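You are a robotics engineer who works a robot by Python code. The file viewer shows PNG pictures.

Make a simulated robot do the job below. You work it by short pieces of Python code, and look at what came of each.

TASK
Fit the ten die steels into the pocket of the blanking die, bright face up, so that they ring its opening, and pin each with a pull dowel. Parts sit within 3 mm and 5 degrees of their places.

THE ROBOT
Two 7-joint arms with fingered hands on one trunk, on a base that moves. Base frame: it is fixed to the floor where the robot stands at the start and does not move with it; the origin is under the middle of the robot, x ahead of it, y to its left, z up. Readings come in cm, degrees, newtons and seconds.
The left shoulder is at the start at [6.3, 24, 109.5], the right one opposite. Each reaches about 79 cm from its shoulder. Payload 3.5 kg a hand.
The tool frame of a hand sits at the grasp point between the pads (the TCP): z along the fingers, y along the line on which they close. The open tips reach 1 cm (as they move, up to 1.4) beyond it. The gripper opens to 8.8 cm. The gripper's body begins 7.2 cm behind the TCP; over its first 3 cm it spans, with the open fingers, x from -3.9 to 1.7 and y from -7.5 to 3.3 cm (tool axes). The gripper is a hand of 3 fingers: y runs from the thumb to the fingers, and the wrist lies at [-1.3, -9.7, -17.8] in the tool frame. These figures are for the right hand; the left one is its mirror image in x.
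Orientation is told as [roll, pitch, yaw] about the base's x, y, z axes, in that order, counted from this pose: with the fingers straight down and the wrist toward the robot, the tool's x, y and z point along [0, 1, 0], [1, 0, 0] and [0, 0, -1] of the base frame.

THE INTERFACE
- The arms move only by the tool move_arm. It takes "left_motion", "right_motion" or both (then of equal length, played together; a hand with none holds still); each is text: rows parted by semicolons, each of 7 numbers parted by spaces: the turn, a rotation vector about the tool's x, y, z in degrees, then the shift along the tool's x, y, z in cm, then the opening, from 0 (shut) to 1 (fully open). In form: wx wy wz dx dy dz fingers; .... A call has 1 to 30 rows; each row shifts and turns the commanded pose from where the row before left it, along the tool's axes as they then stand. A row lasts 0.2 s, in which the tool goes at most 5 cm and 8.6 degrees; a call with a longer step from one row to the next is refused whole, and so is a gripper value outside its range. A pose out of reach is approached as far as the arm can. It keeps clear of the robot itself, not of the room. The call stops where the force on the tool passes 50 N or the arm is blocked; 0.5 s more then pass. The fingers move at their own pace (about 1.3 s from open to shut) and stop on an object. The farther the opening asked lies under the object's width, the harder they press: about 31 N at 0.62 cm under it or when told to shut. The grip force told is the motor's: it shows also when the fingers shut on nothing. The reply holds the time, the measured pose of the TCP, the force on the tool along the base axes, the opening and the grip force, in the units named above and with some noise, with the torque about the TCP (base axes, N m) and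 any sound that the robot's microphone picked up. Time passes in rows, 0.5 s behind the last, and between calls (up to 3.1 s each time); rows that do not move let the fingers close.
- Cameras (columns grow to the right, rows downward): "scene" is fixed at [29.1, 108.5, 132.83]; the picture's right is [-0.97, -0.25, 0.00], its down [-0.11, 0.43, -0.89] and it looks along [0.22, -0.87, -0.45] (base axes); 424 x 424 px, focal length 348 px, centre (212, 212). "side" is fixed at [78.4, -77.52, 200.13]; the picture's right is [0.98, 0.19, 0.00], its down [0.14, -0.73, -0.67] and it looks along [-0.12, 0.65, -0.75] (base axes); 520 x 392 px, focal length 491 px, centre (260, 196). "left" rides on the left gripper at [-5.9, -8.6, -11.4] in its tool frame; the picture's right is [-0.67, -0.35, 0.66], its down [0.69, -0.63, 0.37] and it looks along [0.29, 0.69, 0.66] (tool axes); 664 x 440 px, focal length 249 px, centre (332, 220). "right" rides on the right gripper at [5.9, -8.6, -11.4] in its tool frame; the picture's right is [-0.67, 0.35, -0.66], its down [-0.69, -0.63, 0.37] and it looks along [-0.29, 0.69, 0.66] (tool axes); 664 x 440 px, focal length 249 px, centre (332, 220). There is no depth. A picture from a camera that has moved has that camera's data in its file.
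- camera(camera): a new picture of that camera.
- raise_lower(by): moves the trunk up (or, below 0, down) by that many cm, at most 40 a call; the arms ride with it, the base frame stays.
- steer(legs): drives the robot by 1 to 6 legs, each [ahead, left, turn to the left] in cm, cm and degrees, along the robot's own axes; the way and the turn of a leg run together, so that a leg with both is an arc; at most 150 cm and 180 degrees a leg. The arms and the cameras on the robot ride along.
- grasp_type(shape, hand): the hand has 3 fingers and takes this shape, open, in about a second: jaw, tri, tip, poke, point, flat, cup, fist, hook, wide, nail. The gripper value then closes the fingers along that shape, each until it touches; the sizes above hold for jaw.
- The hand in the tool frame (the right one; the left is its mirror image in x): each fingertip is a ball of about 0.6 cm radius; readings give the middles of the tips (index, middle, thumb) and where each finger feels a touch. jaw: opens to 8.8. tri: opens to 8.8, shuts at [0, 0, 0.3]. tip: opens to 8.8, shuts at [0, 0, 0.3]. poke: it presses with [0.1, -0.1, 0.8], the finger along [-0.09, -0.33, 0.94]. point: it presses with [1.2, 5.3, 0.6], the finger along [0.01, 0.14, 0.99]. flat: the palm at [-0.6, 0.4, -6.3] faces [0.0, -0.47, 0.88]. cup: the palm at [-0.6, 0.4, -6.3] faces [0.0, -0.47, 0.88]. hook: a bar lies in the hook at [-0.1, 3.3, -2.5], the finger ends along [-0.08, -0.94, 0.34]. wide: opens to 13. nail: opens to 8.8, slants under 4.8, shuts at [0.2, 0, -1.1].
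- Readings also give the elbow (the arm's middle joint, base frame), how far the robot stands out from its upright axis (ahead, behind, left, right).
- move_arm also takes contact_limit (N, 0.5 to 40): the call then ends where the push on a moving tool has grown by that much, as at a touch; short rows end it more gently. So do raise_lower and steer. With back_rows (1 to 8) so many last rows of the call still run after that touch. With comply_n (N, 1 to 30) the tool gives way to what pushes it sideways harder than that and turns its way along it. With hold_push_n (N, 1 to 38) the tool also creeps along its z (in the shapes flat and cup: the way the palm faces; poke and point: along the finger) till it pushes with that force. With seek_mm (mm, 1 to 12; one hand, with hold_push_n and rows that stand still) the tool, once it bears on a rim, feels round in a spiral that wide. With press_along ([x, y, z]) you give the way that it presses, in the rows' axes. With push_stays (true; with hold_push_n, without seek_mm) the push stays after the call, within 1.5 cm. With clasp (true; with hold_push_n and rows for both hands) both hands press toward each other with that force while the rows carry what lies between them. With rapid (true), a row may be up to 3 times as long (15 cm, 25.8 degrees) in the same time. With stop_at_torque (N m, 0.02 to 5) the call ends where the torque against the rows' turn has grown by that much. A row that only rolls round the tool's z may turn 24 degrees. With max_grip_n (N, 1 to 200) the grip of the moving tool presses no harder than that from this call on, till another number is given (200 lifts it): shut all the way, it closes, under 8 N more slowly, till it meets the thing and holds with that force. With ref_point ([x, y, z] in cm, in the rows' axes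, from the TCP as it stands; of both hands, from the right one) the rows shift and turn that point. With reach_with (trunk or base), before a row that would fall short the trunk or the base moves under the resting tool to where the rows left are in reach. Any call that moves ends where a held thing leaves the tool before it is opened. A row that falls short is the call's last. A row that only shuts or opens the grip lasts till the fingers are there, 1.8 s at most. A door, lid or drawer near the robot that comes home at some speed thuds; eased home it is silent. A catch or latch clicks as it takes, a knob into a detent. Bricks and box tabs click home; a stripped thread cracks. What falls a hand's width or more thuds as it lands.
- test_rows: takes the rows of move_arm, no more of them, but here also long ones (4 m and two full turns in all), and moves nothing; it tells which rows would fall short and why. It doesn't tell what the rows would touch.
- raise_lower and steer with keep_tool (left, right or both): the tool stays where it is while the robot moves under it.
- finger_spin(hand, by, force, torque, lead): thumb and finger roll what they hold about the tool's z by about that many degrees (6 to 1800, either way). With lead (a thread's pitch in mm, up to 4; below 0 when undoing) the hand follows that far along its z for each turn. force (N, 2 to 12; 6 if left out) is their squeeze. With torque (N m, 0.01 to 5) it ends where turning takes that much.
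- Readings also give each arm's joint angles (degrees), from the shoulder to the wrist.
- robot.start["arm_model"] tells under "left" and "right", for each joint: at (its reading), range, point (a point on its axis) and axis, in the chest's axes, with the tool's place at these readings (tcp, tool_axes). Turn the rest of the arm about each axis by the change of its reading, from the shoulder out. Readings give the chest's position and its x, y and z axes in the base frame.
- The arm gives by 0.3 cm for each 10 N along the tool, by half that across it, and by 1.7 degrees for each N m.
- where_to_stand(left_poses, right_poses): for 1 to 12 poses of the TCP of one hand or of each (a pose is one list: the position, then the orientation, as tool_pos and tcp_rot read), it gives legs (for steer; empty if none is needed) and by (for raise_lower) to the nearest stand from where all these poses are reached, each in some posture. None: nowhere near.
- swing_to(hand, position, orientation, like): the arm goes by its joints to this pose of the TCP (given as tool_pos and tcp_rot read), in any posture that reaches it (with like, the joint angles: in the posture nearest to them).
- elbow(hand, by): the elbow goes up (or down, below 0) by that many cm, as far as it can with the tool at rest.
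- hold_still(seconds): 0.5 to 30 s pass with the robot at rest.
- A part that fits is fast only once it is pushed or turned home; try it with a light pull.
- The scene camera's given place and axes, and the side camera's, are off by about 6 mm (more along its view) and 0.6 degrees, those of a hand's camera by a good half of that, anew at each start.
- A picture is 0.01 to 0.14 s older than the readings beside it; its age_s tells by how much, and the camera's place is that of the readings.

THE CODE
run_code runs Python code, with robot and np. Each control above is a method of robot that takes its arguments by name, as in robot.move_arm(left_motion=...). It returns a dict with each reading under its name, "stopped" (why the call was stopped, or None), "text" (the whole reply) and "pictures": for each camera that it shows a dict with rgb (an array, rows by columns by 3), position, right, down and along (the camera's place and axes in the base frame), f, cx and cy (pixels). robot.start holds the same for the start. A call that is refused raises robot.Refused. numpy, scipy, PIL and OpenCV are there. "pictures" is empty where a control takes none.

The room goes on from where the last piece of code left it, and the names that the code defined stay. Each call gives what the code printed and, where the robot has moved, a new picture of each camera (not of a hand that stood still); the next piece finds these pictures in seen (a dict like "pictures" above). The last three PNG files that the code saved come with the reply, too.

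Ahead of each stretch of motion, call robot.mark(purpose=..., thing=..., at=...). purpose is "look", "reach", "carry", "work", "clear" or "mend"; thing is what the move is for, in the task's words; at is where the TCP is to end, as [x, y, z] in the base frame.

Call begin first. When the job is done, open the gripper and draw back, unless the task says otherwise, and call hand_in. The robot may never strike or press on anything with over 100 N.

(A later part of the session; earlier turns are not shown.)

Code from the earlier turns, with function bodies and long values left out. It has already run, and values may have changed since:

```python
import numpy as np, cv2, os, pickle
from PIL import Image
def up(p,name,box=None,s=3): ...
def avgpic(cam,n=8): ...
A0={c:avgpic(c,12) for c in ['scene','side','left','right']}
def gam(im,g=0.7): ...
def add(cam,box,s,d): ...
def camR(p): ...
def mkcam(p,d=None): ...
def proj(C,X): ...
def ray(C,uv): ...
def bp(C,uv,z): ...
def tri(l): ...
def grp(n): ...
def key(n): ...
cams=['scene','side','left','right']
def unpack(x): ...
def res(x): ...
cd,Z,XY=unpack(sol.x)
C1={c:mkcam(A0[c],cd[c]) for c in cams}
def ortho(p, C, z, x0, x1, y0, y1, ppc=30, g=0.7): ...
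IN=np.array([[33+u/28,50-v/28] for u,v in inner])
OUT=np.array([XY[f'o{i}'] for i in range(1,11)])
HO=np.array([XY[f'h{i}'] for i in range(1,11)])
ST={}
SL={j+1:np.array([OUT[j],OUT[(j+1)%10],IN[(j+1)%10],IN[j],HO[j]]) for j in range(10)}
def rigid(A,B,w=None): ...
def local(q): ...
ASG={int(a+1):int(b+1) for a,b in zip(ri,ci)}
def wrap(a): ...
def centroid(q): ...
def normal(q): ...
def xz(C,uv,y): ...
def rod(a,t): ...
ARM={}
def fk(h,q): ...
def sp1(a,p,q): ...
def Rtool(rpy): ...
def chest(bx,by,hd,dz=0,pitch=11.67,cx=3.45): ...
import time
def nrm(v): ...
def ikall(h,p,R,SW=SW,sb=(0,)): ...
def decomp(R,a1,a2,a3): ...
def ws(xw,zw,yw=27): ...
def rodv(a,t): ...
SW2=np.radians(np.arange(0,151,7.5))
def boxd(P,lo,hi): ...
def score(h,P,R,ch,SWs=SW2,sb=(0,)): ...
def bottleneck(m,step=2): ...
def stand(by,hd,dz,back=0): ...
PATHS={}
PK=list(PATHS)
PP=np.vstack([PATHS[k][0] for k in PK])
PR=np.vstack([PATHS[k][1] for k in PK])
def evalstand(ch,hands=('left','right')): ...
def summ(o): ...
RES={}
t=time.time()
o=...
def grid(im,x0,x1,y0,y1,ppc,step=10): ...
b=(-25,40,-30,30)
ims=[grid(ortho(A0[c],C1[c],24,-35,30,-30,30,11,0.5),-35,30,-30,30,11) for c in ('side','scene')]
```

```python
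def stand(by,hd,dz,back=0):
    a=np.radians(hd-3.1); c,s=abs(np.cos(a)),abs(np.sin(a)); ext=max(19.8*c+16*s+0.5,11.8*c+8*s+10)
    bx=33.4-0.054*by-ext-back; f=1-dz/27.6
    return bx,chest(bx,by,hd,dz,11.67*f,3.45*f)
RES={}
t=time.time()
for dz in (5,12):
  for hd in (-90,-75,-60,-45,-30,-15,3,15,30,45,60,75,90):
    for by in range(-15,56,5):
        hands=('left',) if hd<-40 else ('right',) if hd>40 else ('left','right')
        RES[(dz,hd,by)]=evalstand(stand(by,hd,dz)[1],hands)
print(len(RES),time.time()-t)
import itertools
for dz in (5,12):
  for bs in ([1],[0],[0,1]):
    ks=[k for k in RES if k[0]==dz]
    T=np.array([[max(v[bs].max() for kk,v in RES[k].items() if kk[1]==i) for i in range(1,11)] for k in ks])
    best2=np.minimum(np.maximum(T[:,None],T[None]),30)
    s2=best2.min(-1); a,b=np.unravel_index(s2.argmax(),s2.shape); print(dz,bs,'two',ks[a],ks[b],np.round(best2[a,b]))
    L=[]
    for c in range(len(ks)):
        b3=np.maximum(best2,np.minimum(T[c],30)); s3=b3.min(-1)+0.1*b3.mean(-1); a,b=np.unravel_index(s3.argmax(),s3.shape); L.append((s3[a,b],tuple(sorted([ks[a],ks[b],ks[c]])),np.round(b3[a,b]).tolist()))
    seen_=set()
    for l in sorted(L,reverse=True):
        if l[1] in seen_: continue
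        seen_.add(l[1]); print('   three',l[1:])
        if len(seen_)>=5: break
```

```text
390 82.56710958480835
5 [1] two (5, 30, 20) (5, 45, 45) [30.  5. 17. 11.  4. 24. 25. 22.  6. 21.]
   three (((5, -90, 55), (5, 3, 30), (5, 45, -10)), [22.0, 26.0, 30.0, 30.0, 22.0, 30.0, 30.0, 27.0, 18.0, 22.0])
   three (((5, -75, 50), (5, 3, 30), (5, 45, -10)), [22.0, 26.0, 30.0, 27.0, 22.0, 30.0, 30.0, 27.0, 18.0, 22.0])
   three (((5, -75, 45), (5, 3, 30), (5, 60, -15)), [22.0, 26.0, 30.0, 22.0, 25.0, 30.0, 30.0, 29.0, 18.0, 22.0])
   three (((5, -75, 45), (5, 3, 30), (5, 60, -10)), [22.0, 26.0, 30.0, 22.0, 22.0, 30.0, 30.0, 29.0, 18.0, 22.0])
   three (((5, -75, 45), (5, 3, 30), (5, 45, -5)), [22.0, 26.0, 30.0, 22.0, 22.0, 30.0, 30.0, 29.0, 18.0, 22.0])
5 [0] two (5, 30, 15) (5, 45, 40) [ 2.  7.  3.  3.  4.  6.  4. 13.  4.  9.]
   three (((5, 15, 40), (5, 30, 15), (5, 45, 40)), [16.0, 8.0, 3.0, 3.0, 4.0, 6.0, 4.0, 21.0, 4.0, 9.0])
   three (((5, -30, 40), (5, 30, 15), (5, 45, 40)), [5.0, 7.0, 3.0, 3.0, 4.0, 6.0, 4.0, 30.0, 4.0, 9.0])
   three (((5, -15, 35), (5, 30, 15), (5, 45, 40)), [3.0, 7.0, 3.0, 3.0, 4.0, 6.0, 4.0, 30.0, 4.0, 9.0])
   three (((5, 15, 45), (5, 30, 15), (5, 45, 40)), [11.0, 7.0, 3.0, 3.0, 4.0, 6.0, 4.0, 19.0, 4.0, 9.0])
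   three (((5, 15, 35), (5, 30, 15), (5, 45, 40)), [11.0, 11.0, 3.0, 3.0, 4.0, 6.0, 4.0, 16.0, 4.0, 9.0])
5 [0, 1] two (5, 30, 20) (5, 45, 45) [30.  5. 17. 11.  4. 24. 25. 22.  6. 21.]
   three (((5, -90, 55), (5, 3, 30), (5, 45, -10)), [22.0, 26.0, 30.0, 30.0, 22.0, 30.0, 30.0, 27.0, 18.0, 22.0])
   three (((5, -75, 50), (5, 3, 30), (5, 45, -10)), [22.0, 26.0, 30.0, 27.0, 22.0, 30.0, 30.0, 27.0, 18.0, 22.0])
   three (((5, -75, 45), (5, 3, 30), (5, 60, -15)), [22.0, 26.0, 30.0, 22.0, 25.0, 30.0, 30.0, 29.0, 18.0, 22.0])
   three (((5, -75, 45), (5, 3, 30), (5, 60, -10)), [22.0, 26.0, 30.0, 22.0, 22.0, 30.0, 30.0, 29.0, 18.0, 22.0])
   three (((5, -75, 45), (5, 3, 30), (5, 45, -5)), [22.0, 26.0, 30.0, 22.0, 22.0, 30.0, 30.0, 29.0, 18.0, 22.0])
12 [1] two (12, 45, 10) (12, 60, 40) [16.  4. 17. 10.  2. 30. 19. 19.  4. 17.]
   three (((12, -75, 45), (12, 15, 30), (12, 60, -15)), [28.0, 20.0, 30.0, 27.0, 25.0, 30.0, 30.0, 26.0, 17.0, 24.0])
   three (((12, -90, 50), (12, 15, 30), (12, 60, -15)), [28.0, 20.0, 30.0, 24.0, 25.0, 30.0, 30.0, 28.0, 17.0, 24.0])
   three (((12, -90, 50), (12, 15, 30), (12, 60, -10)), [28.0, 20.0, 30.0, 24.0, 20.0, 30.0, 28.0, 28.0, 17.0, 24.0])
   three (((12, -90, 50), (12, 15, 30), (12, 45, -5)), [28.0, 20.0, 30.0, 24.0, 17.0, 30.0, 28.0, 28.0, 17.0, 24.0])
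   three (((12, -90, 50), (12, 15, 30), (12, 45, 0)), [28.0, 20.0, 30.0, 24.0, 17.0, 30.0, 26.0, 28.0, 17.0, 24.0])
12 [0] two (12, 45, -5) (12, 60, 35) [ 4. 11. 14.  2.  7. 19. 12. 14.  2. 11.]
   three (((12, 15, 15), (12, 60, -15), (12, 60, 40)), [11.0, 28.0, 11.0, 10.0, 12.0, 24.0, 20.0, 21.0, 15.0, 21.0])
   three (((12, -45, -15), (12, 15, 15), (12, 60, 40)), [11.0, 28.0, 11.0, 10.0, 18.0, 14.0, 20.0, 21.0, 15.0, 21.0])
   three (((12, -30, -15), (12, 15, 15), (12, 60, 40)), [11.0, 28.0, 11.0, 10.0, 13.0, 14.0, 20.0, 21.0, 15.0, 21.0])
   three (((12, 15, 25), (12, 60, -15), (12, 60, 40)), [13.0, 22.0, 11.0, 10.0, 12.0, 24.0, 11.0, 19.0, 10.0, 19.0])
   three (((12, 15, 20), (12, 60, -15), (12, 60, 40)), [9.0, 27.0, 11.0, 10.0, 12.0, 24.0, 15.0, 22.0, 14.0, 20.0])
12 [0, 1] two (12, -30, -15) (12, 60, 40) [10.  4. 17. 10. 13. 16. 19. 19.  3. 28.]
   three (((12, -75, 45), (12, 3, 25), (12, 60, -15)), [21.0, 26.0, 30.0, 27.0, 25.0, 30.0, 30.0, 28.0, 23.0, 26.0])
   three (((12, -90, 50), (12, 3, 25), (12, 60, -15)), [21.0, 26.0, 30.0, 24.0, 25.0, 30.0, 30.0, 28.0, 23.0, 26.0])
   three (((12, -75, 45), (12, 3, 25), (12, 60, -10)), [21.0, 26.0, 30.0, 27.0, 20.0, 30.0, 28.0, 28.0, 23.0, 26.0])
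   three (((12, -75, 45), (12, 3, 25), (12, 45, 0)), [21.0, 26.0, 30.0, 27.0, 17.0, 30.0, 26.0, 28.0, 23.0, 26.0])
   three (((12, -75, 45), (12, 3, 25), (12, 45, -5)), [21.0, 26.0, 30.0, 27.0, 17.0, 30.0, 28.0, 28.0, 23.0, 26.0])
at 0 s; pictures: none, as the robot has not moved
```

```python
src=r'''
import numpy as np, cv2
from scipy.optimize import least_squares
from scipy.spatial.transform import Rotation as Rot
from PIL import Image
def R2(t): return np.array([[np.cos(t),-np.sin(t)],[np.sin(t),np.cos(t)]])
def rv(w):
    t=np.linalg.norm(w)
    if t<1e-12: return np.eye(3)
    a=w/t; K=np.array([[0,-a[2],a[1]],[a[2],0,-a[0]],[-a[1],a[0],0]]); return np.eye(3)+np.sin(t)*K+(1-np.cos(t))*K@K
def getcam(P,pic):
    R=pic['R0']; c=pic['c0']; d=P['cam_'+pic['cam']]
    c=c+R@d[:3]; R=R@rv(d[3:6])
    k='pic_'+pic['id']
    if k in P:
        e=P[k]; piv=pic.get('piv',c); Q=rv(e[3:]); c=piv+Q@(c-piv)+e[:3]; R=Q@R
    k=pic.get('stand')
    if k in P:
        e=P[k]; piv=np.array([50,30,88.]); Q=rv(np.array([0,0,e[2]])); c=piv+Q@(c-piv)+[e[0],e[1],0]; R=Q@R
    return dict(R=R,c=c,f=pic['f']*(1+d[6]),cx=pic['cx'],cy=pic['cy'],k=d[7])
def proj(C,X):
    Y=(np.asarray(X,float)-C['c'])@C['R']; n=Y[...,:2]/np.maximum(Y[...,2:],1e-3)
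    if C.get('k',0): n=n*(1+C['k']*np.minimum((n*n).sum(-1,keepdims=True),4))
    return C['f']*n+[C['cx'],C['cy']]
def ray(C,uv):
    n0=(np.asarray(uv,float)-[C['cx'],C['cy']])/C['f']; n=n0
    if C.get('k',0):
        for i in range(5): n=n0/(1+C['k']*(n*n).sum(-1,keepdims=True))
    d=np.concatenate([n,np.ones(n.shape[:-1]+(1,))],-1)@C['R'].T
    return d/np.linalg.norm(d,axis=-1,keepdims=True)
def bp(C,uv,z):
    d=ray(C,uv); t=(z-C['c'][2])/d[...,2]
    return C['c']+d*t[...,None]
def shape5(s):
    # local: hole at the origin, x along the outer edge (clockwise), y outward
    return np.array([[s[0],s[4]],[s[1],s[4]],[s[2],s[5]],[s[3],s[5]],[0,0]])
def poseRt(P,key):
    p=P[key]
    if len(p)==3: return rv(np.array([0,0,p[2]])),np.array([p[0],p[1],P['z'][0 if key.startswith('T') else 1]+P['z'][3]])
    return rv(np.array([p[4],p[5],0]))@rv(np.array([0,0,p[2]])),np.array([p[0],p[1],p[3]])
def steelV(P,i,key):
    q=shape5(P[f'sh{i}']); R,t=poseRt(P,key)
    L=np.vstack([np.c_[q[:4],np.zeros(4)],np.c_[q[:4],np.full(4,-P['z'][3])],[[0,0,0]]])
    return L@R.T+t
def dieV(P):
    zt,zf,zd=P['z'][:3]; o=P['out'].reshape(-1,2); n=P['inn'].reshape(-1,2); h=P['hol'].reshape(-1,2); r=P['rect'].reshape(-1,2)
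    f=lambda a,z:np.c_[a,np.full(len(a),z)]
    return np.vstack([f(o,zd),f(o,zf),f(n,zf),f(n,zt),f(h,zf),f(r,zd),f(r,zt)])
def objV(P,pic,o): return dieV(P) if o=='die' else steelV(P,o,pic['scene'][o])
def inpoly(poly,X):
    e=np.roll(poly,-1,0)-poly; d=X[:,None,:2]-poly[None]
    return (-(e[None,:,0]*d[...,1]-e[None,:,1]*d[...,0])/np.linalg.norm(e,axis=1)).min(1)
def hit(V,c,X,grow):
    n=[];d=[]; cen=V[:8].mean(0)
    for f in [(0,1,2),(4,5,6),(0,1,5),(1,2,6),(2,3,7),(3,0,4)]:
        m=np.cross(V[f[1]]-V[f[0]],V[f[2]]-V[f[0]]); m/=np.linalg.norm(m)
        if m@(cen-V[f[0]])>0: m=-m
        n.append(m); d.append(m@V[f[0]]+grow)
    n=np.array(n);d=np.array(d); D=X-c; den=D@n.T; t=(d-n@c)/np.where(abs(den)<1e-9,1e-9,den)
    t0=np.where(den<0,t,-1e9).max(1); t1=np.where(den>0,t,1e9).min(1)
    return (t0<t1)&(t0<1)&(t1>0)
def visible(P,pic,C,o,X,Vs):
    uv=proj(C,X); H,W=pic['img'].shape[:2]
    ok=(uv[:,0]>4)&(uv[:,0]<W-4)&(uv[:,1]>4)&(uv[:,1]<H-4)&((X-C['c'])@C['R'][:,2]>2)
    if not ok.any(): return ok
    if pic.get('mask') is not None:
        ok&=~pic['mask'][np.clip(uv[:,1].astype(int),0,H-1),np.clip(uv[:,0].astype(int),0,W-1)]
    px=np.linalg.norm(X-C['c'],axis=1).mean()/C['f']
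    for k,V in Vs.items():
        if k==o or k=='die': continue
        ok&=~hit(V,C['c'],X,1.5*px)
    zt,zf,zd=P['z'][:3]; out=P['out'].reshape(-1,2); inn=P['inn'].reshape(-1,2); rect=P['rect'].reshape(-1,2)
    ins=inpoly(out,X)>-0.3
    Y=X+(C['c']-X)*((zd-X[:,2])/(C['c'][2]-X[:,2]))[:,None]
    ok&=~(ins&(X[:,2]<zd-0.1)&(inpoly(out,Y)<2.5*px))
    Y2=X+(C['c']-X)*((zf-X[:,2])/(C['c'][2]-X[:,2]))[:,None]
    ok&=~(ins&(X[:,2]<zf-0.5)&(inpoly(inn,Y2)<2.5*px))
    ok&=~(~ins&(X[:,2]<zd-0.1)&(inpoly(rect,Y)>-2.5*px))
    return ok
def samp(img,pts): return cv2.remap(img,(pts[...,0]-.5).astype(np.float32),(pts[...,1]-.5).astype(np.float32),cv2.INTER_CUBIC,borderMode=cv2.BORDER_REPLICATE)
def findline(img,uv,rng,gmin=3.0):
    t=uv[-1]-uv[0]; L=np.linalg.norm(t); t/=L; n=np.array([-t[1],t[0]]); s=((uv-uv[0])@t)/L
    st=0.25; off=np.arange(-rng-2,rng+2.01,st); I=samp(img,uv[:,None]+off[None,:,None]*n)
    G=np.zeros_like(I); G[:,2:-2]=I[:,4:]-I[:,:-4]
    m=np.linalg.norm(G,axis=-1,keepdims=True); Gs=G/np.sqrt(np.maximum(m,1e-3))
    best=(-1,); K=int(rng/st); c0=len(off)//2; ar=np.arange(len(uv)); dm=int(min(2*K,max(2,0.06*L/st,K/2)))
    for dl in range(-dm,dm+1):
        a=np.arange(-K,K+1); idx=np.clip(np.round(c0+a[:,None]+dl*(s[None]-.5)).astype(int),0,len(off)-1)
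        v=Gs[ar[None],idx].mean(1); sc=np.linalg.norm(v,axis=-1)*(1-0.25*(a/K)**2); k=sc.argmax()
        if sc[k]>best[0]: best=(sc[k],idx[k],v[k])
    _,idx,v=best; v=v/max(np.linalg.norm(v),1e-9); g=G@v
    win=np.clip(idx[:,None]+np.arange(-5,6)[None],0,len(off)-1); gw=g[ar[:,None],win]; pk=gw.max(1)
    w=np.maximum(gw-0.4*pk[:,None],0); o=(w*off[win]).sum(1)/np.maximum(w.sum(1),1e-6)
    ok=(pk>max(gmin,0.35*np.median(pk)))&(abs(gw.argmax(1)-5)<5)
    if ok.sum()<5: return None
    A=np.c_[np.ones(len(s)),s]; ok0=ok.copy()
    for it in range(4):
        co=np.linalg.lstsq(A[ok],o[ok],rcond=None)[0]; r=o-A@co; sd=max(1.5*np.median(abs(r[ok])),0.08); ok=ok0&(abs(r)<2.5*sd)
        if ok.sum()<5: return None
    if ok.sum()<0.45*len(s) or sd>0.5: return None
    mu,sg=s[ok].mean(),s[ok].std(); out=[]
    for q in (mu-sg,mu+sg):
        base=np.array([np.interp(q,s,uv[:,0]),np.interp(q,s,uv[:,1])]); out.append(base+n*(co[0]+co[1]*q))
    return np.array(out),np.hypot(0.15,1.5*sd/np.sqrt(ok.sum()/2))
def findhole(img,C,cen,Rm,r0,rng,vis):
    th=np.linspace(0,2*np.pi,36,endpoint=False); U=np.c_[np.cos(th),np.sin(th),0*th]@Rm.T
    ok0=vis(cen+U*r0*1.2)
    if ok0.mean()<0.6: return None
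    gray=img.mean(-1); px=np.linalg.norm(cen-C['c'])/C['f']; c0=cen.copy()
    gs=np.arange(-rng,rng+.01,0.5); ri=proj(C,cen+U*r0*.7); ro=proj(C,cen+U*r0*1.35); best=None
    for du in gs:
        sh=np.c_[np.full(len(gs),du),gs][:,None]; v=np.sqrt(np.maximum(samp(gray,ro[ok0][None]+sh),0)).mean(1)-np.sqrt(np.maximum(samp(gray,ri[ok0][None]+sh),0)).mean(1); k=v.argmax()
        if best is None or v[k]>best[0]: best=(v[k],du,gs[k])
    if best[0]<0.6: return None
    d=ray(C,proj(C,cen)+best[1:]); nz=Rm[:,2]; cen=C['c']+d*((c0-C['c'])@nz)/(d@nz)
    for it in range(3):
        rr=np.linspace(0.0,2.0,61)*r0; I=samp(gray,proj(C,cen+U[:,None]*rr[None,:,None]))
        hi=np.median(I[ok0][:,50:]); 
        lo=I[:,:32].min(1); thr=(lo+hi)/2; r=np.full(36,np.nan)
        for a in range(36):
            b=np.where(I[a,:48]<thr[a])[0]
            if len(b) and ok0[a] and b[-1]<47: k=b[-1]; r[a]=rr[k]+(rr[1])*(thr[a]-I[a,k])/(I[a,k+1]-I[a,k]+1e-6)
        ok=~np.isnan(r); 
        if ok.sum()<18: return None
        A=np.c_[np.ones(36),np.cos(th),np.sin(th)]; ok1=ok.copy()
        for j in range(3):
            co=np.linalg.lstsq(A[ok],r[ok],rcond=None)[0]; e=np.nan_to_num(r-A@co,nan=9); ok=ok1&(abs(e)<max(2.5*1.5*np.median(abs(e[ok])),0.01))
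        cen=cen+Rm@[co[1],co[2],0]
    return proj(C,cen),co[0]
def measure(P,pic,rng=2.0,objs=None):
    C=getcam(P,pic); Vs={o:objV(P,pic,o) for o in ['die']+list(pic['scene'])}; img=pic['img']; M=[]
    for o,V in Vs.items():
        if objs is not None and o not in objs: continue
        E=[];Hs=[]
        if o=='die':
            for b in (0,10,20,30): E+=[(b+k,b+(k+1)%10) for k in range(10)]
            for b in (50,54): E+=[(b+k,b+(k+1)%4) for k in range(4)]
            Hs=[(40+k,np.eye(3)) for k in range(10)]
        else:
            cen=V[:8].mean(0); fv=[]
            for k in range(4):
                k2=(k+1)%4; E.append((k,k2)); m=np.cross(V[k2]-V[k],V[k+4]-V[k]); m*=-np.sign(m@(cen-V[k]))
                mid=(V[k]+V[k2])/2; a,b,c=proj(C,[V[k],V[k2],mid+V[k+4]-V[k]]); t=(b-a)/np.linalg.norm(b-a)
                wpx=abs(t[0]*(c-a)[1]-t[1]*(c-a)[0]); f=m@(C['c']-mid)>0; fv.append(f)
                if f and wpx>3.5: E.append((k+4,k2+4))
            for k in range(4):
                if fv[k]!=fv[k-1]: E.append((k,k+4))
            Hs=[(8,poseRt(P,pic['scene'][o])[0])]
        for a,b in E:
            if ((V[[a,b]]-C['c'])@C['R'][:,2]).max()<2: continue
            ss=np.linspace(0,1,60); X=V[a]+(V[b]-V[a])*ss[:,None]; vis=visible(P,pic,C,o,X,Vs)
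            if vis.sum()<6: continue
            uv=proj(C,X); cl=np.r_[0,np.cumsum(np.linalg.norm(np.diff(uv,axis=0),axis=1))]
            vis&=(cl>2)&(cl<cl[-1]-2)
            if vis.sum()<6: continue
            cv_=cl[vis]; 
            if cv_[-1]-cv_[0]<5: continue
            cs=np.arange(cv_[0],cv_[-1],max(0.8,(cv_[-1]-cv_[0])/80)); cs=cs[np.interp(cs,cl,vis.astype(float))>0.99]
            if len(cs)<6: continue
            pts=np.c_[np.interp(cs,cl,uv[:,0]),np.interp(cs,cl,uv[:,1])]
            r=findline(img,pts,rng)
            if r is not None: M.append(('e',o,a,b,r[0],r[1]))
        for a,Rm in Hs:
            if a in pic.get('nohole',{}).get(o,()): continue
            if (V[a]-C['c'])@C['R'][:,2]<2: continue
            r=findhole(img,C,V[a],Rm,0.52,rng,lambda X:visible(P,pic,C,o,X,Vs))
            if r is not None: M.append(('h',o,a,a,r[0],0.25,r[1]))
    pic['M']=[m for m in pic.get('M',[]) if objs is not None and m[1] not in objs]+M
    pack(pic); return M
def pack(pic):
    pk={}
    for o in set(m[1] for m in pic['M']):
        e=[m for m in pic['M'] if m[1]==o and m[0]=='e']; h=[m for m in pic['M'] if m[1]==o and m[0]=='h']
        pk[o]=(np.array([m[2] for m in e],int),np.array([m[3] for m in e],int),np.array([m[4] for m in e]).reshape(-1,2,2),np.array([m[5] for m in e]),
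               np.array([m[2] for m in h],int),np.array([m[4] for m in h]).reshape(-1,2),np.array([m[5] for m in h]))
    pic['pk']=pk
def ores(P,pic,C,o):
    a,b,uv,sg,hi,hu,hs=pic['pk'][o]; V=objV(P,pic,o); r=[]
    px=np.linalg.norm(V.mean(0)-C['c'])/C['f']; ms=0.02/px
    if len(a):
        n=np.cross(V[a]-C['c'],V[b]-C['c']); d=ray(C,uv); dz=d@C['R'][:,2]; nc=n@C['R']
        r.append((((d*n[:,None]).sum(-1)/dz)/np.hypot(nc[:,0],nc[:,1])[:,None]*C['f']/np.hypot(sg,ms)[:,None]).ravel())
    if len(hi): r.append(((proj(C,V[hi])-hu)/np.hypot(hs,ms)[:,None]).ravel())
    return np.concatenate(r)
def deps(pic,o):
    d={'cam_'+pic['cam'],'pic_'+pic['id'],pic.get('stand'),'z'}
    return d|({'out','inn','hol','rect'} if o=='die' else {f'sh{o}',pic['scene'][o]})
def solve(P,PRI,pics,free,iters=6,extra=(),verbose=False):
    blocks=[(lambda P,pic=pic,o=o:ores(P,pic,getcam(P,pic),o),deps(pic,o),True) for pic in pics for o in pic['pk']]
    blocks+=[(f,set(d),False) for f,d in extra]
    used=set().union(*[b[1] for b in blocks]); free=[k for k in free if k in used and k in P]
    for k in free:
        if k in PRI: blocks.append((lambda P,k=k:(P[k]-PRI[k][0])/PRI[k][1],{k},False))
    blocks=[b for b in blocks if b[1]&set(free)]
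    ofs=np.r_[0,np.cumsum([len(P[k]) for k in free])]; ix={k:np.arange(ofs[n],ofs[n+1]) for n,k in enumerate(free)}
    for it in range(iters):
        Hm=np.eye(ofs[-1])*1e-3; g=np.zeros(ofs[-1]); rs=[]
        for f,d,rob in blocks:
            r=f(P); ks=[k for k in free if k in d]; J=[]
            for k in ks:
                for j in range(len(P[k])):
                    v=P[k][j]; P[k][j]=v+1e-5; J.append((f(P)-r)/1e-5); P[k][j]=v
            J=np.array(J).T; w=1/(1+(r/(2.0 if it else 6.0))**2) if rob else np.ones(len(r)); I=np.concatenate([ix[k] for k in ks])
            Hm[np.ix_(I,I)]+=J.T@(J*w[:,None]); g[I]+=J.T@(r*w)
            if rob: rs.append(r)
        dx=-np.linalg.solve(Hm,g)
        for k in free: P[k]=P[k]+dx[ix[k]]
        if it>1 and abs(dx).max()<1e-3: break
    rs=np.concatenate(rs); sd=np.sqrt(np.diag(np.linalg.inv(Hm)))
    if verbose: print('n',len(rs),'med',round(np.median(abs(rs)),2),'>3:',round((abs(rs)>3).mean(),3),'step',round(abs(dx).max(),4))
    return {k:sd[ix[k]] for k in free}
def overlay(P,pic,box=None,s=3,g=0.7,showm=True):
    H,W=pic['img'].shape[:2]; box=box or (0,0,W,H); C=getcam(P,pic)
    im=np.clip(255*(np.maximum(pic['img'][box[1]:box[3],box[0]:box[2]],0)/255)**g,0,255).astype(np.uint8); im=cv2.resize(im,None,fx=s,fy=s,interpolation=cv2.INTER_CUBIC)
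    T=lambda uv:tuple(np.round((np.clip((np.array(uv)-box[:2])*s-.5,-2e4,2e4))*16).astype(int).tolist())
    for o in ['die']+list(pic['scene']):
        V=objV(P,pic,o); uv=proj(C,V); fr=(V-C['c'])@C['R'][:,2]>1
        E=[(b+k,b+(k+1)%10) for b in (0,20) for k in range(10)] if o=='die' else [(k,(k+1)%4) for k in range(4)]
        for a,b in E:
            if fr[a] and fr[b]: cv2.line(im,T(uv[a]),T(uv[b]),(255,60,60) if o=='die' else (0,255,255),1,cv2.LINE_AA,4)
        for a in (range(40,50) if o=='die' else [8]):
            if fr[a]: cv2.circle(im,T(uv[a]),24,(255,60,60) if o=='die' else (0,255,255),-1,cv2.LINE_AA,4)
    if showm:
        for m in pic.get('M',[]):
            for q in np.array(m[4]).reshape(-1,2): cv2.circle(im,T(q),36,(255,255,0),1,cv2.LINE_AA,4)
    return im
'''
open('vis.py','w').write(src); exec(src)
def mkpic(p,cam,id,scene,stand=None,piv=None):
    d=dict(img=(p['rgbf'] if 'rgbf' in p else p['rgb']).astype(np.float32),R0=camR(p),c0=np.array(p['position'],float),f=p['f'],cx=p['cx'],cy=p['cy'],cam=cam,id=id,scene=dict(scene),stand=stand)
    if piv is not None: d['piv']=np.array(piv,float)
    return d
P={'z':np.array([85.03,87.02,88.02,2.95]),'out':OUT.ravel().copy(),'inn':IN.ravel().copy(),'hol':HO.ravel().copy(),'rect':np.array([XY[f'dt{k}'] for k in range(4)]).ravel()}
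PRI={}
for c in cams:
    P['cam_'+c]=np.r_[cd[c],0,0]
    s=[.45,.45,.9]+[np.radians(.4)]*3 if c in('scene','side') else [.25,.25,.5]+[np.radians(.25)]*3
    PRI['cam_'+c]=(np.zeros(8),np.array(s+[1e-4,1e-5]))
SCENE={}
for i in range(1,11):
    l=np.array(local(ST[i])); P[f'sh{i}']=np.array([*l[:,0],-l[:2,1].mean(),-l[2:,1].mean()]); PRI[f'sh{i}']=(P[f'sh{i}'].copy(),np.full(6,.5))
    P[f'T{i}']=np.array([*ST[i][4],np.radians(normal(ST[i])-90)]); SCENE[i]=f'T{i}'
PICS=[mkpic(A0[c],c,c+'0',SCENE) for c in cams]
m=np.zeros((392,520),np.uint8); cv2.fillPoly(m,[np.array([(130,280),(200,315),(200,342),(186,342),(176,326),(130,325)])],1); PICS[1]['mask']=m>0
m=np.zeros((440,664),np.uint8); cv2.fillPoly(m,[np.array([(0,220),(240,160),(332,200),(330,222),(316,238),(410,360),(400,390),(0,440)])],1); PICS[2]['mask']=m>0
t=time.time()
for rep in range(2):
    for pic in PICS: measure(P,pic,2.0 if rep==0 else 1.5)
    SD=solve(P,PRI,PICS,list(P),verbose=True)
print(time.time()-t,np.round(P['z'],2))
for c in cams: print(c,np.round(P['cam_'+c][:3],2),np.round(np.degrees(P['cam_'+c][3:6]),2))
print([(pic['cam'],m[1],round(m[6],2)) for pic in PICS[2:] for m in pic['M'] if m[0]=='h'])
Image.fromarray(overlay(P,PICS[2],(310,0,664,320),4)).save('a.png')
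Image.fromarray(overlay(P,PICS[1],(150,90,390,370),5)).save('b.png')
```

```text
n 592 med 0.38 >3: 0.019 step 0.0056
n 604 med 0.38 >3: 0.015 step 0.0025
16.907652139663696 [84.94 87.04 88.16  3.04]
scene [ 0.33 -0.19 -0.57] [-0.11 -0.17  0.29]
side [-0.19 -0.34 -0.02] [-0.02 -0.14 -0.02]
left [0.07 0.01 1.09] [ 0.16  0.54 -0.05]
right [ 0.12  0.02 -0.08] [0.54 0.04 0.22]
[('left', 'die', np.float64(0.51)), ('left', 'die', np.float64(0.49)), ('left', 'die', np.float64(0.5)), ('left', 'die', np.float64(0.51)), ('left', 'die', np.float64(0.48)), ('left', 'die', np.float64(0.51)), ('left', 'die', np.float64(0.51)), ('left', 'die', np.float64(0.52)), ('left', 'die', np.float64(0.52)), ('left', 'die', np.float64(0.53)), ('left', 2, np.float64(0.47)), ('left', 3, np.float64(0.47)), ('left', 4, np.float64(0.5)), ('left', 5, np.float64(0.52)), ('right', 5, np.float64(0.5)), ('right', 6, np.float64(0.51)), ('right', 7, np.float64(0.53)), ('right', 9, np.float64(0.62)), ('right', 10, np.float64(0.54))]
at 0 s; pictures: a.png, b.png
```

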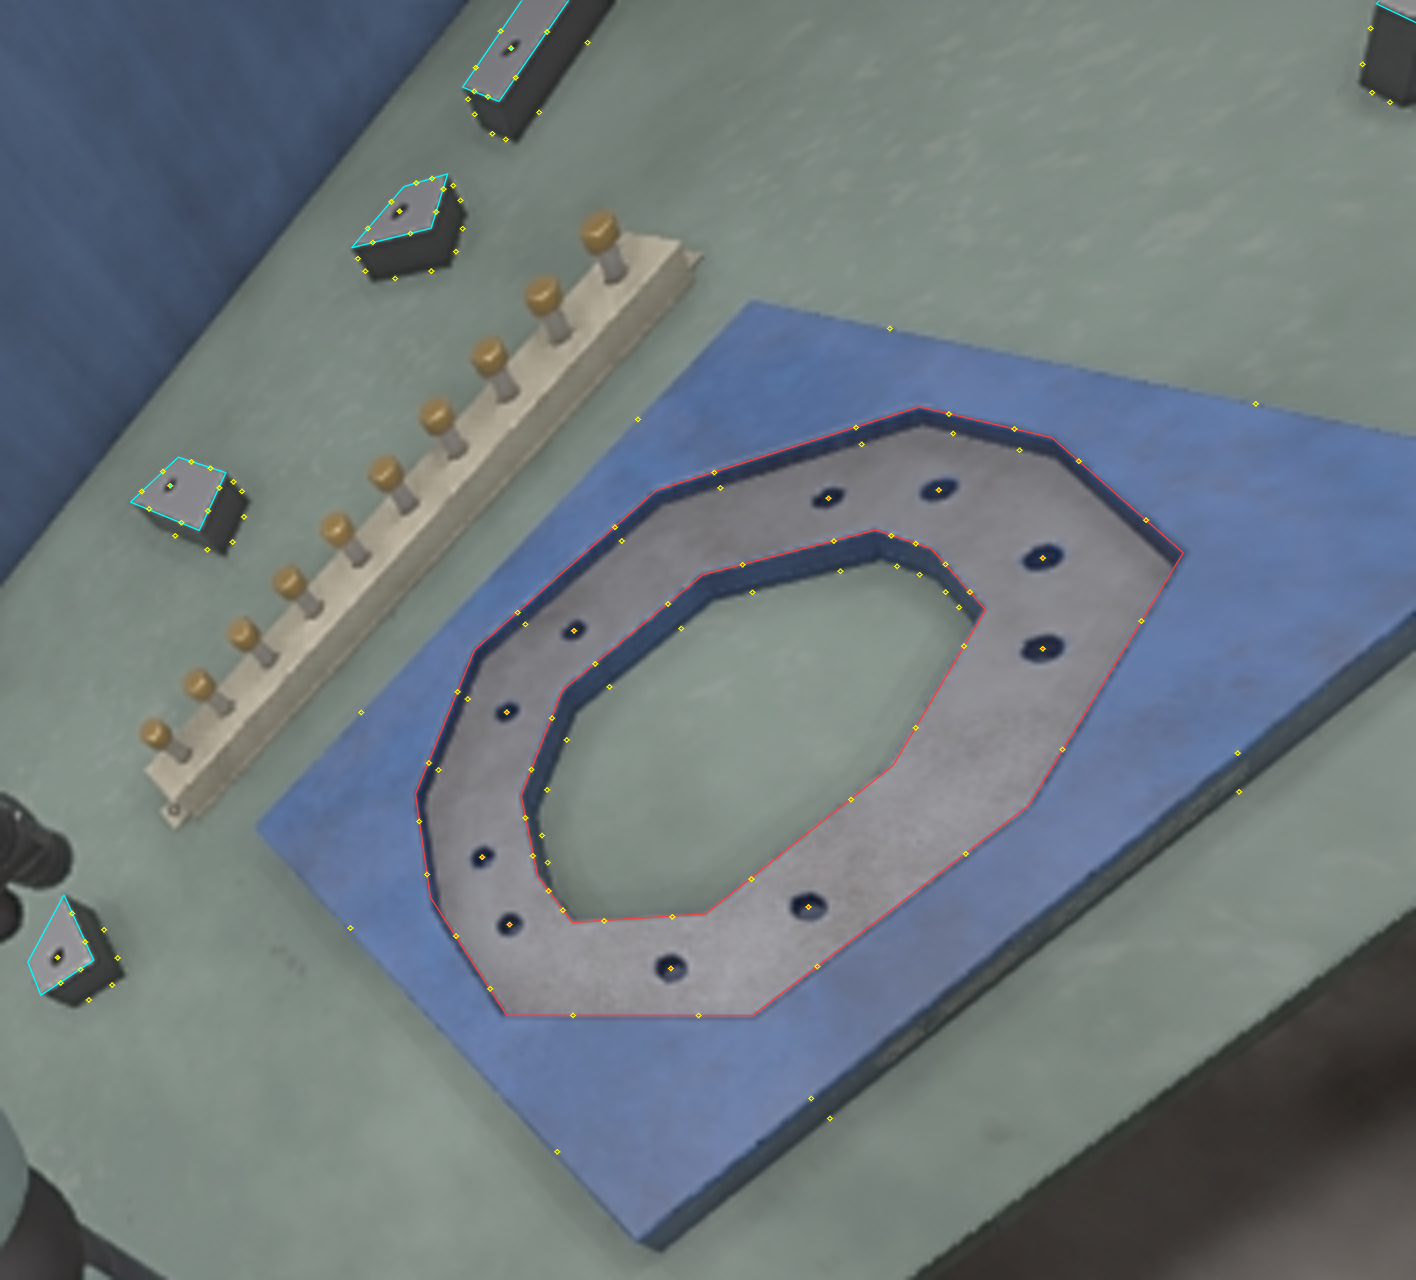

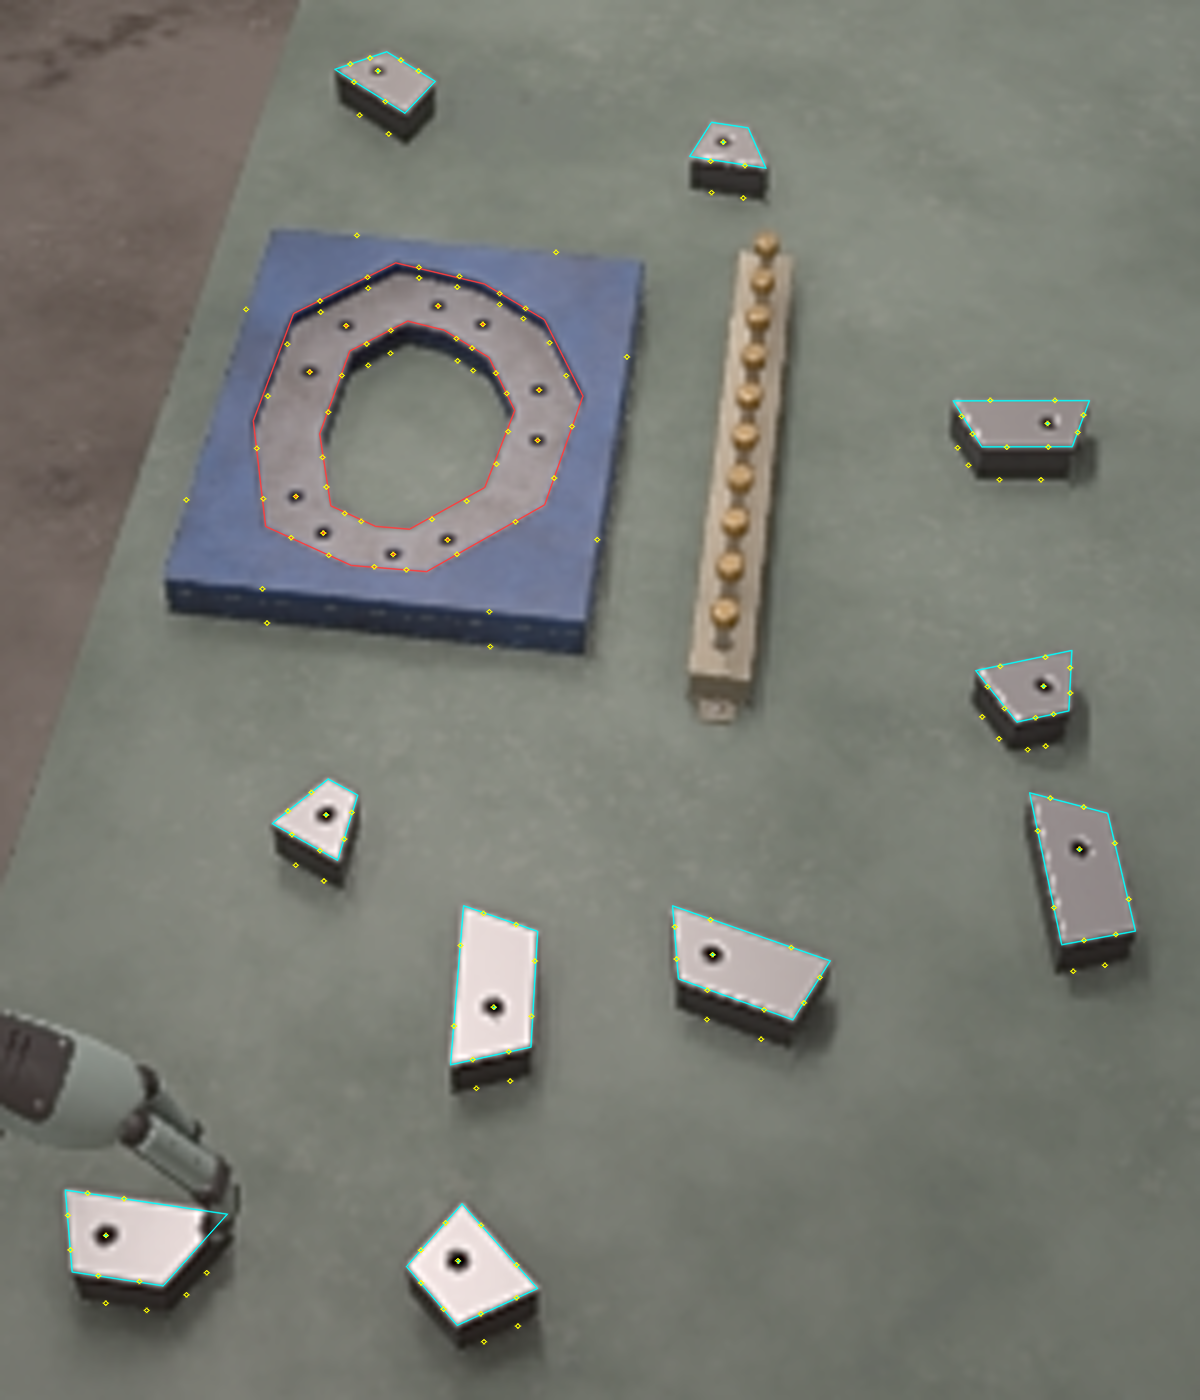

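```python
import copy
P2=copy.deepcopy(P); PRI2=copy.deepcopy(PRI)
for c in cams: PRI2['cam_'+c][1][6]=0.01; PRI2['cam_'+c][1][7]=0.02
SD2=solve(P2,PRI2,PICS,list(P2),verbose=True,iters=8)
for c in cams: print(c,np.round(P2['cam_'+c][:3],2),np.round(np.degrees(P2['cam_'+c][3:6]),2),np.round(P2['cam_'+c][6:],4),np.round(SD2['cam_'+c][6:],4))
print(P2['z'])
def slot(P,j):
    o=P['out'].reshape(-1,2); n=P['inn'].reshape(-1,2); h=P['hol'].reshape(-1,2)
    q=np.array([o[j-1],o[j%10],n[j%10],n[j-1],h[j-1]]); th=np.radians(normal(q)-90)
    return q,th,(q-q[4])@R2(th)
def cmp(P):
  for i,j in sorted(ASG.items(),key=lambda a:a[1]):
    q,th,l=slot(P,j); print(j,i,np.round(np.degrees(th)+90,1),'slot',np.round(l[:4,0],2),np.round(l[:4,1],2),'steel',np.round(P[f'sh{i}'],2))
cmp(P)
```

```text
n 604 med 0.37 >3: 0.015 step 0.0009
scene [ 0.49 -0.24 -0.86] [-0.08 -0.19  0.26] [0.0052 0.0014] [0.0038 0.0107]
side [-0.31 -0.14 -0.39] [ 0.08 -0.15 -0.04] [0.0046 0.0027] [0.0051 0.012 ]
left [ 0.07 -0.02  0.99] [ 0.13  0.59 -0.05] [ 0.0006 -0.0005] [0.0034 0.0021]
right [ 0.06 -0.09  0.09] [0.36 0.11 0.15] [-0.0089 -0.0024] [0.0049 0.0021]
[85.04662415 87.15146833 88.26405066  3.0261753 ]
1 2 81.6 slot [-3.82  2.59  1.17 -1.43] [ 1.95  1.96 -2.05 -2.05] steel [-3.46  2.03  1.27 -1.41  2.06 -2.05]
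2 10 60.1 slot [-1.75  3.61  2.43 -1.6 ] [ 2.15  2.14 -2.09 -2.1 ] steel [-2.22  3.54  2.46 -1.43  2.02 -2.08]
3 1 30.2 slot [-5.04  2.53  1.27 -3.95] [ 2.13  2.11 -2.11 -2.13] steel [-4.91  2.5   1.24 -3.89  2.04 -2.05]
4 7 -3.9 slot [-3.53  6.25  4.81 -2.21] [ 2.09  2.13 -2.16 -2.12] steel [-3.45  6.2   4.76 -2.24  2.05 -2.03]
5 3 -41.7 slot [-5.91  3.06  1.36 -4.42] [ 2.15  2.16 -2.12 -2.12] steel [-5.81  2.96  1.27 -4.45  2.06 -2.04]
6 8 -85.4 slot [-2.41  2.19  1.44 -0.68] [ 2.15  2.16 -2.12 -2.12] steel [-2.31  2.18  1.37 -0.67  2.1  -2.03]
7 4 -109.7 slot [-3.56  2.74  0.88 -2.48] [ 2.13  2.15 -2.1  -2.08] steel [-3.4   2.62  0.72 -2.48  2.08 -2.04]
8 6 -159.6 slot [-3.23  5.94  5.15 -1.17] [ 2.11  2.08 -2.02 -2.05] steel [-3.08  5.86  5.19 -1.18  2.05 -2.09]
9 5 180.0 slot [-6.1   4.04  2.38 -5.41] [ 2.06  2.1  -2.1  -2.06] steel [-5.98  3.94  2.37 -5.3   2.08 -2.02]
10 9 138.2 slot [-2.72  5.55  3.53 -1.17] [ 2.13  2.11 -2.08 -2.11] steel [-2.65  5.59  3.44 -1.1   2.03 -2.06]
at 0 s; pictures: none, as the robot has not moved
```

```python
LOG=[]
def show(r,hands=('left','right')):
    LOG.append(r)
    s=f"t={r.get('time')} stopped={r.get('stopped')}"
    for h in hands:
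        s+=f"\n {h}: pos {r[h+'_tool_pos']} rot {r[h+'_tcp_rot']} F {r[h+'_ft_force']} T {r[h+'_wrist_torque']} open {r[h+'_opening']} grip {r[h+'_grip_force']} q {r[h+'_joint angles']} elb {r[h+'_elbow']}"
    std={'stopped','text','time','pictures','trunk travel left (down, up)','robot x, y, heading','stands out','chest position','chest axes'}|{h+'_'+k for h in ('left','right') for k in ['tool_pos','tcp_rot','ft_force','wrist_torque','opening','grip_force','shape','fingertips','joint angles','elbow']}
    ex={k:v for k,v in r.items() if k not in std}
    print(s+(f'\n {ex}' if ex else ''))
    return r
robot.mark(purpose='reach',thing='die steel at the far side of the bench',at=[92.3,2.0,87.8])
r=show(robot.raise_lower(by=11)); print(r['text'])
```

```text
t=1.9 stopped=None
 left: pos [33.89, 45.0, 127.74] rot [0.1, -0.1, 0.0] F [-1.0, 0.6, -1.0] T [0.03, -0.03, 0.01] open 8.78 grip 0.1 q [-17.5, 96.5, 64.8, 108.1, 136.8, -114.7, 58.8] elb [3.28, 53.84, 127.31]
 right: pos [52.14, -36.24, 122.68] rot [-0.1, 0.4, 0.0] F [0.9, -0.6, 0.4] T [-0.02, 0.01, -0.01] open 8.76 grip 0.0 q [75.6, 84.2, -40.8, 96.2, 113.1, -99.4, 61.6] elb [19.4, -49.63, 128.5]
time: 1.9
left_tool_pos: [33.89, 45.0, 127.74]
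left_tcp_rot: [0.1, -0.1, 0.0]
left_ft_force: [-1.0, 0.6, -1.0]
left_wrist_torque: [0.03, -0.03, 0.01]
left_opening: 8.78
left_grip_force: 0.1
left_shape: jaw
left_fingertips: [[-0.41, 4.93, 0.12], [0.89, 5.05, 0.26], [0.03, -4.97, 0.08]]
left_joint angles: [-17.5, 96.5, 64.8, 108.1, 136.8, -114.7, 58.8]
left_elbow: [3.28, 53.84, 127.31]
right_tool_pos: [52.14, -36.24, 122.68]
right_tcp_rot: [-0.1, 0.4, 0.0]
right_ft_force: [0.9, -0.6, 0.4]
right_wrist_torque: [-0.02, 0.01, -0.01]
right_opening: 8.76
right_grip_force: 0.0
right_shape: jaw
right_fingertips: [[0.42, 4.89, 0.19], [-0.86, 5.01, 0.34], [-0.02, -4.94, 0.16]]
right_joint angles: [75.6, 84.2, -40.8, 96.2, 113.1, -99.4, 61.6]
right_elbow: [19.4, -49.63, 128.5]
trunk travel left (down, up): [-28.9, 16.6]
robot x, y, heading: [-0.19, 0.04, 0.0]
stands out: [58.6, 23.5, 60.2, 56.2]
chest position: [-0.46, 0.02, 121.56]
chest axes: [[0.9972, 0.0, -0.0746], [0.0, 1.0, -0.0004], [0.0746, 0.0004, 0.9972]]
at 2 s; pictures: scene, right, left, side
```

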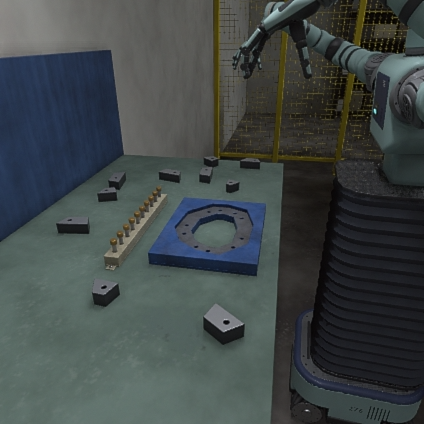

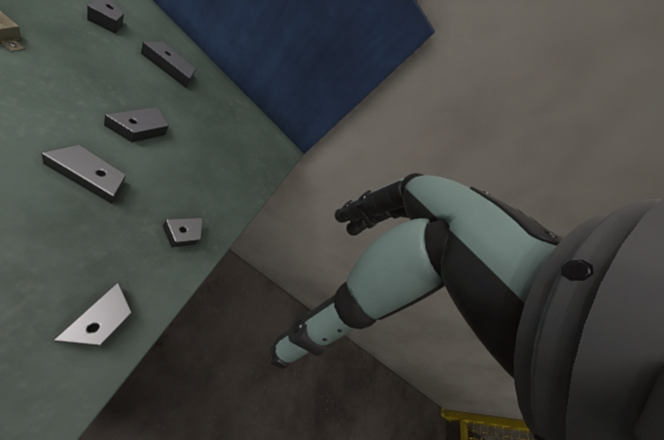

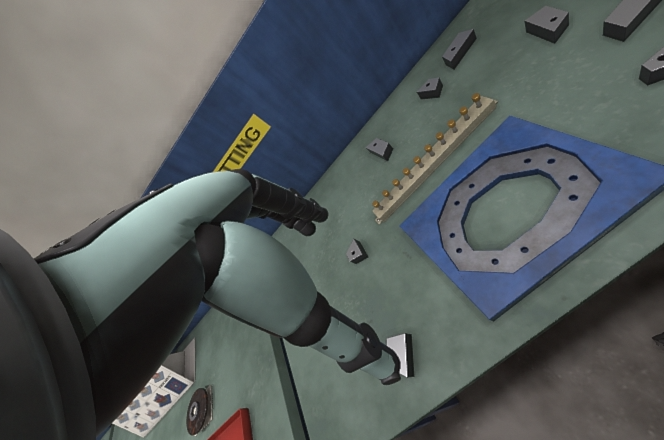

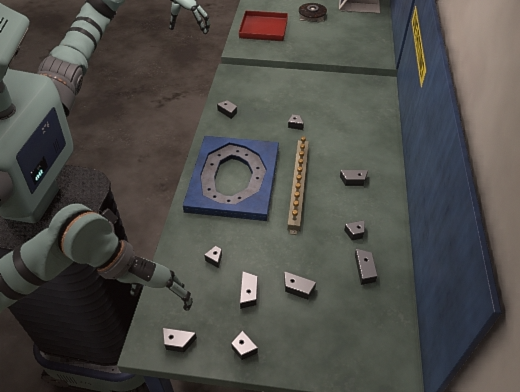

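```python
def handmask(img,cam):
    return None
MASK0={}
m=np.zeros((440,664),np.uint8); cv2.fillPoly(m,[np.array([(0,220),(40,252),(150,185),(240,162),(334,203),(332,224),(318,240),(300,238),(335,298),(380,325),(408,360),(402,390),(340,380),(280,345),(205,310),(160,365),(100,440),(0,440)])],1)
MASK0['left']=m>0; MASK0['right']=MASK0['left'][:,::-1].copy()
def addpic(cam,scene=None,n=6,mask='open',stand=None,r=None):
    p=avgpic(cam,n); r=r or LOG[-1]; id=f'{cam}{len(PICS)}'
    pic=mkpic(p,cam,id,SCENE if scene is None else scene,stand,piv=r[cam+'_tool_pos'] if cam in MASK0 else None)
    if cam in MASK0:
        pic['mask']=MASK0[cam] if isinstance(mask,str) else mask
        P['pic_'+id]=np.zeros(6); PRI['pic_'+id]=(np.zeros(6),np.array([.05]*3+[np.radians(.1)]*3))
        pic['tool']=(np.array(r[cam+'_tool_pos']),Rtool(r[cam+'_tcp_rot']))
        Rt=pic['tool'][1]; print(cam,'cam in tool',np.round((pic['c0']-pic['tool'][0])@Rt,2),np.round((Rt.T@pic['R0']).T.ravel(),3))
    PICS.append(pic); return pic
for k in (2,3):
    pic=PICS[k]; P['pic_'+pic['id']]=np.zeros(6); PRI['pic_'+pic['id']]=(np.zeros(6),np.array([.05]*3+[np.radians(.1)]*3)); pic['piv']=np.array(robot.start[pic['cam']+'_tool_pos']); pic['mask']=MASK0[pic['cam']]
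    Rt=Rtool(robot.start[pic['cam']+'_tcp_rot']); print(np.round((pic['c0']-pic['piv'])@Rt,2),np.round((Rt.T@pic['R0']).T.ravel(),3))
pl=addpic('left'); pr=addpic('right')
for pic in (pl,pr): measure(P,pic,2.5)
SD=solve(P,PRI,PICS,list(P),verbose=True)
for pic in (pl,pr): measure(P,pic,1.5)
SD=solve(P,PRI,PICS,list(P),verbose=True)
def rep():
    print(np.round(P['z'],2))
    for c in cams: print(c,np.round(P['cam_'+c][:3],2),np.round(np.degrees(P['cam_'+c][3:6]),2),np.round(SD['cam_'+c][:3],2) if 'cam_'+c in SD else '')
    for k in [k for k in P if k.startswith('pic_')][-6:]: print(k,np.round(P[k][:3],2),np.round(np.degrees(P[k][3:]),2))
rep()
def stand(by,hd,dz=0,back=0):
    a=np.radians(hd-3.1); c,s=abs(np.cos(a)),abs(np.sin(a)); ext=max(19.3*c+16*s+0.5,11.3*c+8*s+10)
    bx=33.4-0.054*by-ext-back
    return bx,chest(bx,by,hd,11.67,4.28,-0.27)
RES={}
for hd in (-90,-82,-75,-68,-60,-7,3,13,23,45,52,60,68,75):
    for by in (range(32,56,3) if hd<-40 else range(-17,11,3) if hd>40 else range(12,38,3)):
        hands=('left',) if hd<-40 else ('right',) if hd>40 else ('left','right')
        RES[(hd,by)]=evalstand(stand(by,hd)[1],hands)
def best(o,i,b): 
    k=max((k for k in o if k[1]==i),key=lambda k:o[k][b]); return k,o[k][b]
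for name,sel,ids in (('C',lambda k:k[0]>40,(5,6)),('B',lambda k:k[0]<-40,(3,4)),('A',lambda k:abs(k[0])<40,(1,2,7,8,9,10))):
    L=sorted([(min(best(RES[k],i,1)[1] for i in ids),k) for k in RES if sel(k)],reverse=True)[:6]
    for s,k in L: print(name,k,round(stand(k[1],k[0])[0],1),[(best(RES[k],i,1)[0],round(best(RES[k],i,1)[1])) for i in ids])
```

```text
[ -5.79  -8.45 -11.55] [-0.669 -0.349  0.656  0.686 -0.63   0.365  0.286  0.694  0.661]
[  5.94  -8.69 -11.38] [-0.671  0.348 -0.655 -0.685 -0.631  0.366 -0.286  0.694  0.661]
left cam in tool [ -5.91  -8.48 -11.37] [-0.67  -0.35   0.655  0.686 -0.629  0.365  0.285  0.694  0.661]
right cam in tool [  6.02  -8.42 -11.21] [-0.671  0.348 -0.655 -0.685 -0.63   0.367 -0.285  0.694  0.661]
n 876 med 0.36 >3: 0.016 step 0.0042
n 874 med 0.36 >3: 0.014 step 0.0021
[85.17 87.26 88.35  3.01]
scene [ 0.38 -0.38  0.05] [-0.1  -0.17  0.28] [0.29 0.23 0.33]
side [-0.38 -0.47  0.71] [-0.03 -0.11 -0.04] [0.29 0.23 0.38]
left [ 0.15 -0.13  1.14] [ 0.16  0.46 -0.08] [0.19 0.19 0.24]
right [ 0.   -0.08 -0.22] [0.51 0.05 0.18] [0.19 0.18 0.25]
pic_left0 [ 0.03 -0.05 -0.04] [-0.06  0.07 -0.04]
pic_right0 [ 0.07  0.08 -0.06] [ 0.03 -0.06  0.04]
pic_left4 [-0.02  0.05  0.03] [ 0.   -0.04  0.01]
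pic_right5 [-0.07 -0.07  0.07] [ 0.02 -0.   -0.01]
C (60, -14) 9.7 [(('right', 5, 13, -13), 27), (('right', 6, 78, 121), 39)]
C (68, -17) 11.1 [(('right', 5, 13, -13), 25), (('right', 6, 78, 121), 37)]
C (60, -11) 9.6 [(('right', 5, 13, -13), 24), (('right', 6, 78, 121), 42)]
C (68, -14) 11.0 [(('right', 5, 13, -13), 22), (('right', 6, 78, 121), 37)]
C (52, -5) 8.4 [(('right', 5, 13, -13), 22), (('right', 6, 78, 121), 44)]
C (60, -8) 9.4 [(('right', 5, 13, -13), 21), (('right', 6, 78, 121), 39)]
B (-82, 47) 11.9 [(('left', 3, -79, -143), 41), (('left', 4, -65, -225), 28)]
B (-90, 50) 12.1 [(('left', 3, -79, -143), 35), (('left', 4, -65, -225), 27)]
B (-75, 41) 11.0 [(('left', 3, -79, -143), 37), (('left', 4, -65, -225), 23)]
B (-82, 44) 12.1 [(('left', 3, -79, -143), 36), (('left', 4, -65, -225), 23)]
B (-90, 47) 12.3 [(('left', 3, -79, -143), 34), (('left', 4, -65, -225), 22)]
B (-75, 44) 10.9 [(('left', 3, -79, -143), 42), (('left', 4, -65, -225), 21)]
A (13, 27) 9.4 [(('left', 1, -122, -208), 26), (('left', 2, 92, 170), 18), (('right', 7, -172, 169), 16), (('right', 8, -112, 26), 24), (('right', 9, 92, 46), 21), (('right', 10, -129, 11), 19)]
A (13, 21) 9.8 [(('left', 1, -122, -208), 22), (('left', 2, 92, 170), 22), (('right', 7, -172, 169), 22), (('right', 8, -112, 26), 26), (('right', 9, 92, 46), 20), (('right', 10, 51, 11), 15)]
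A (3, 21) 11.0 [(('left', 1, -122, -208), 18), (('left', 2, 92, 170), 31), (('right', 7, -172, 169), 25), (('right', 8, -112, 26), 33), (('right', 9, 92, 46), 26), (('right', 10, 51, 11), 14)]
A (3, 18) 11.1 [(('left', 1, -122, -208), 15), (('left', 2, 92, 170), 32), (('right', 7, -172, 169), 27), (('right', 8, -112, 26), 34), (('right', 9, 92, 46), 24), (('right', 10, 51, 11), 13)]
A (13, 15) 10.1 [(('left', 1, -122, -208), 19), (('left', 2, 92, -190), 22), (('right', 7, -172, 169), 27), (('right', 8, -112, 26), 30), (('right', 9, 92, 46), 19), (('right', 10, 51, 11), 12)]
A (3, 12) 11.4 [(('left', 1, -122, -208), 8), (('left', 2, 92, 170), 32), (('right', 7, -172, 169), 22), (('left', 8, -112, 26), 31), (('right', 9, 92, 46), 9), (('right', 10, 51, 11), 14)]
at 2 s; pictures: none, as the robot has not moved
```

```python
for k in PRI:
    if k.startswith('pic_'): PRI[k][1][:3]=0.08
def leg(r,x,y,hd):
    bx,by,h0=r['robot x, y, heading']; th=np.radians(hd-h0); d=R2(-np.radians(h0)-th/2)@np.array([x-bx,y-by])
    if abs(th)>1e-6: d*=(th/2)/np.sin(th/2)
    return [round(float(d[0]),2),round(float(d[1]),2),round(float(hd-h0),2)]
L=leg(LOG[-1],8.3,-7,54); print(L)
robot.mark(purpose='reach',thing='die steel at the far side of the bench',at=[92.3,2.0,87.8])
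r=show(robot.steer(legs=[L])); print(r['robot x, y, heading'],r['chest position'],r['chest axes'],r['stands out'])
```

```text
[4.53, -10.51, 54.0]
t=4.8 stopped=None
 left: pos [-8.66, 46.73, 127.62] rot [0.0, -0.1, 54.2] F [0.0, -0.1, 0.1] T [0.02, -0.03, -0.01] open 8.78 grip 0.0 q [-17.6, 96.4, 64.9, 108.1, 136.9, -114.8, 58.8] elb [-33.26, 26.82, 127.17]
 right: pos [68.04, 14.07, 122.59] rot [0.0, 0.0, 54.3] F [-0.7, 0.4, 0.2] T [0.01, 0.0, 0.02] open 8.76 grip 0.1 q [75.3, 84.5, -40.5, 96.7, 112.9, -99.0, 61.7] elb [59.84, -20.55, 128.42]
[8.44, -7.09, 54.2] [7.83, -7.45, 121.4] [[0.5827, 0.8093, -0.0744], [-0.8115, 0.5843, -0.0009], [0.0427, 0.061, 0.9972]] [58.4, 25.4, 60.3, 56.2]
at 5 s; pictures: scene, right, left, side
```

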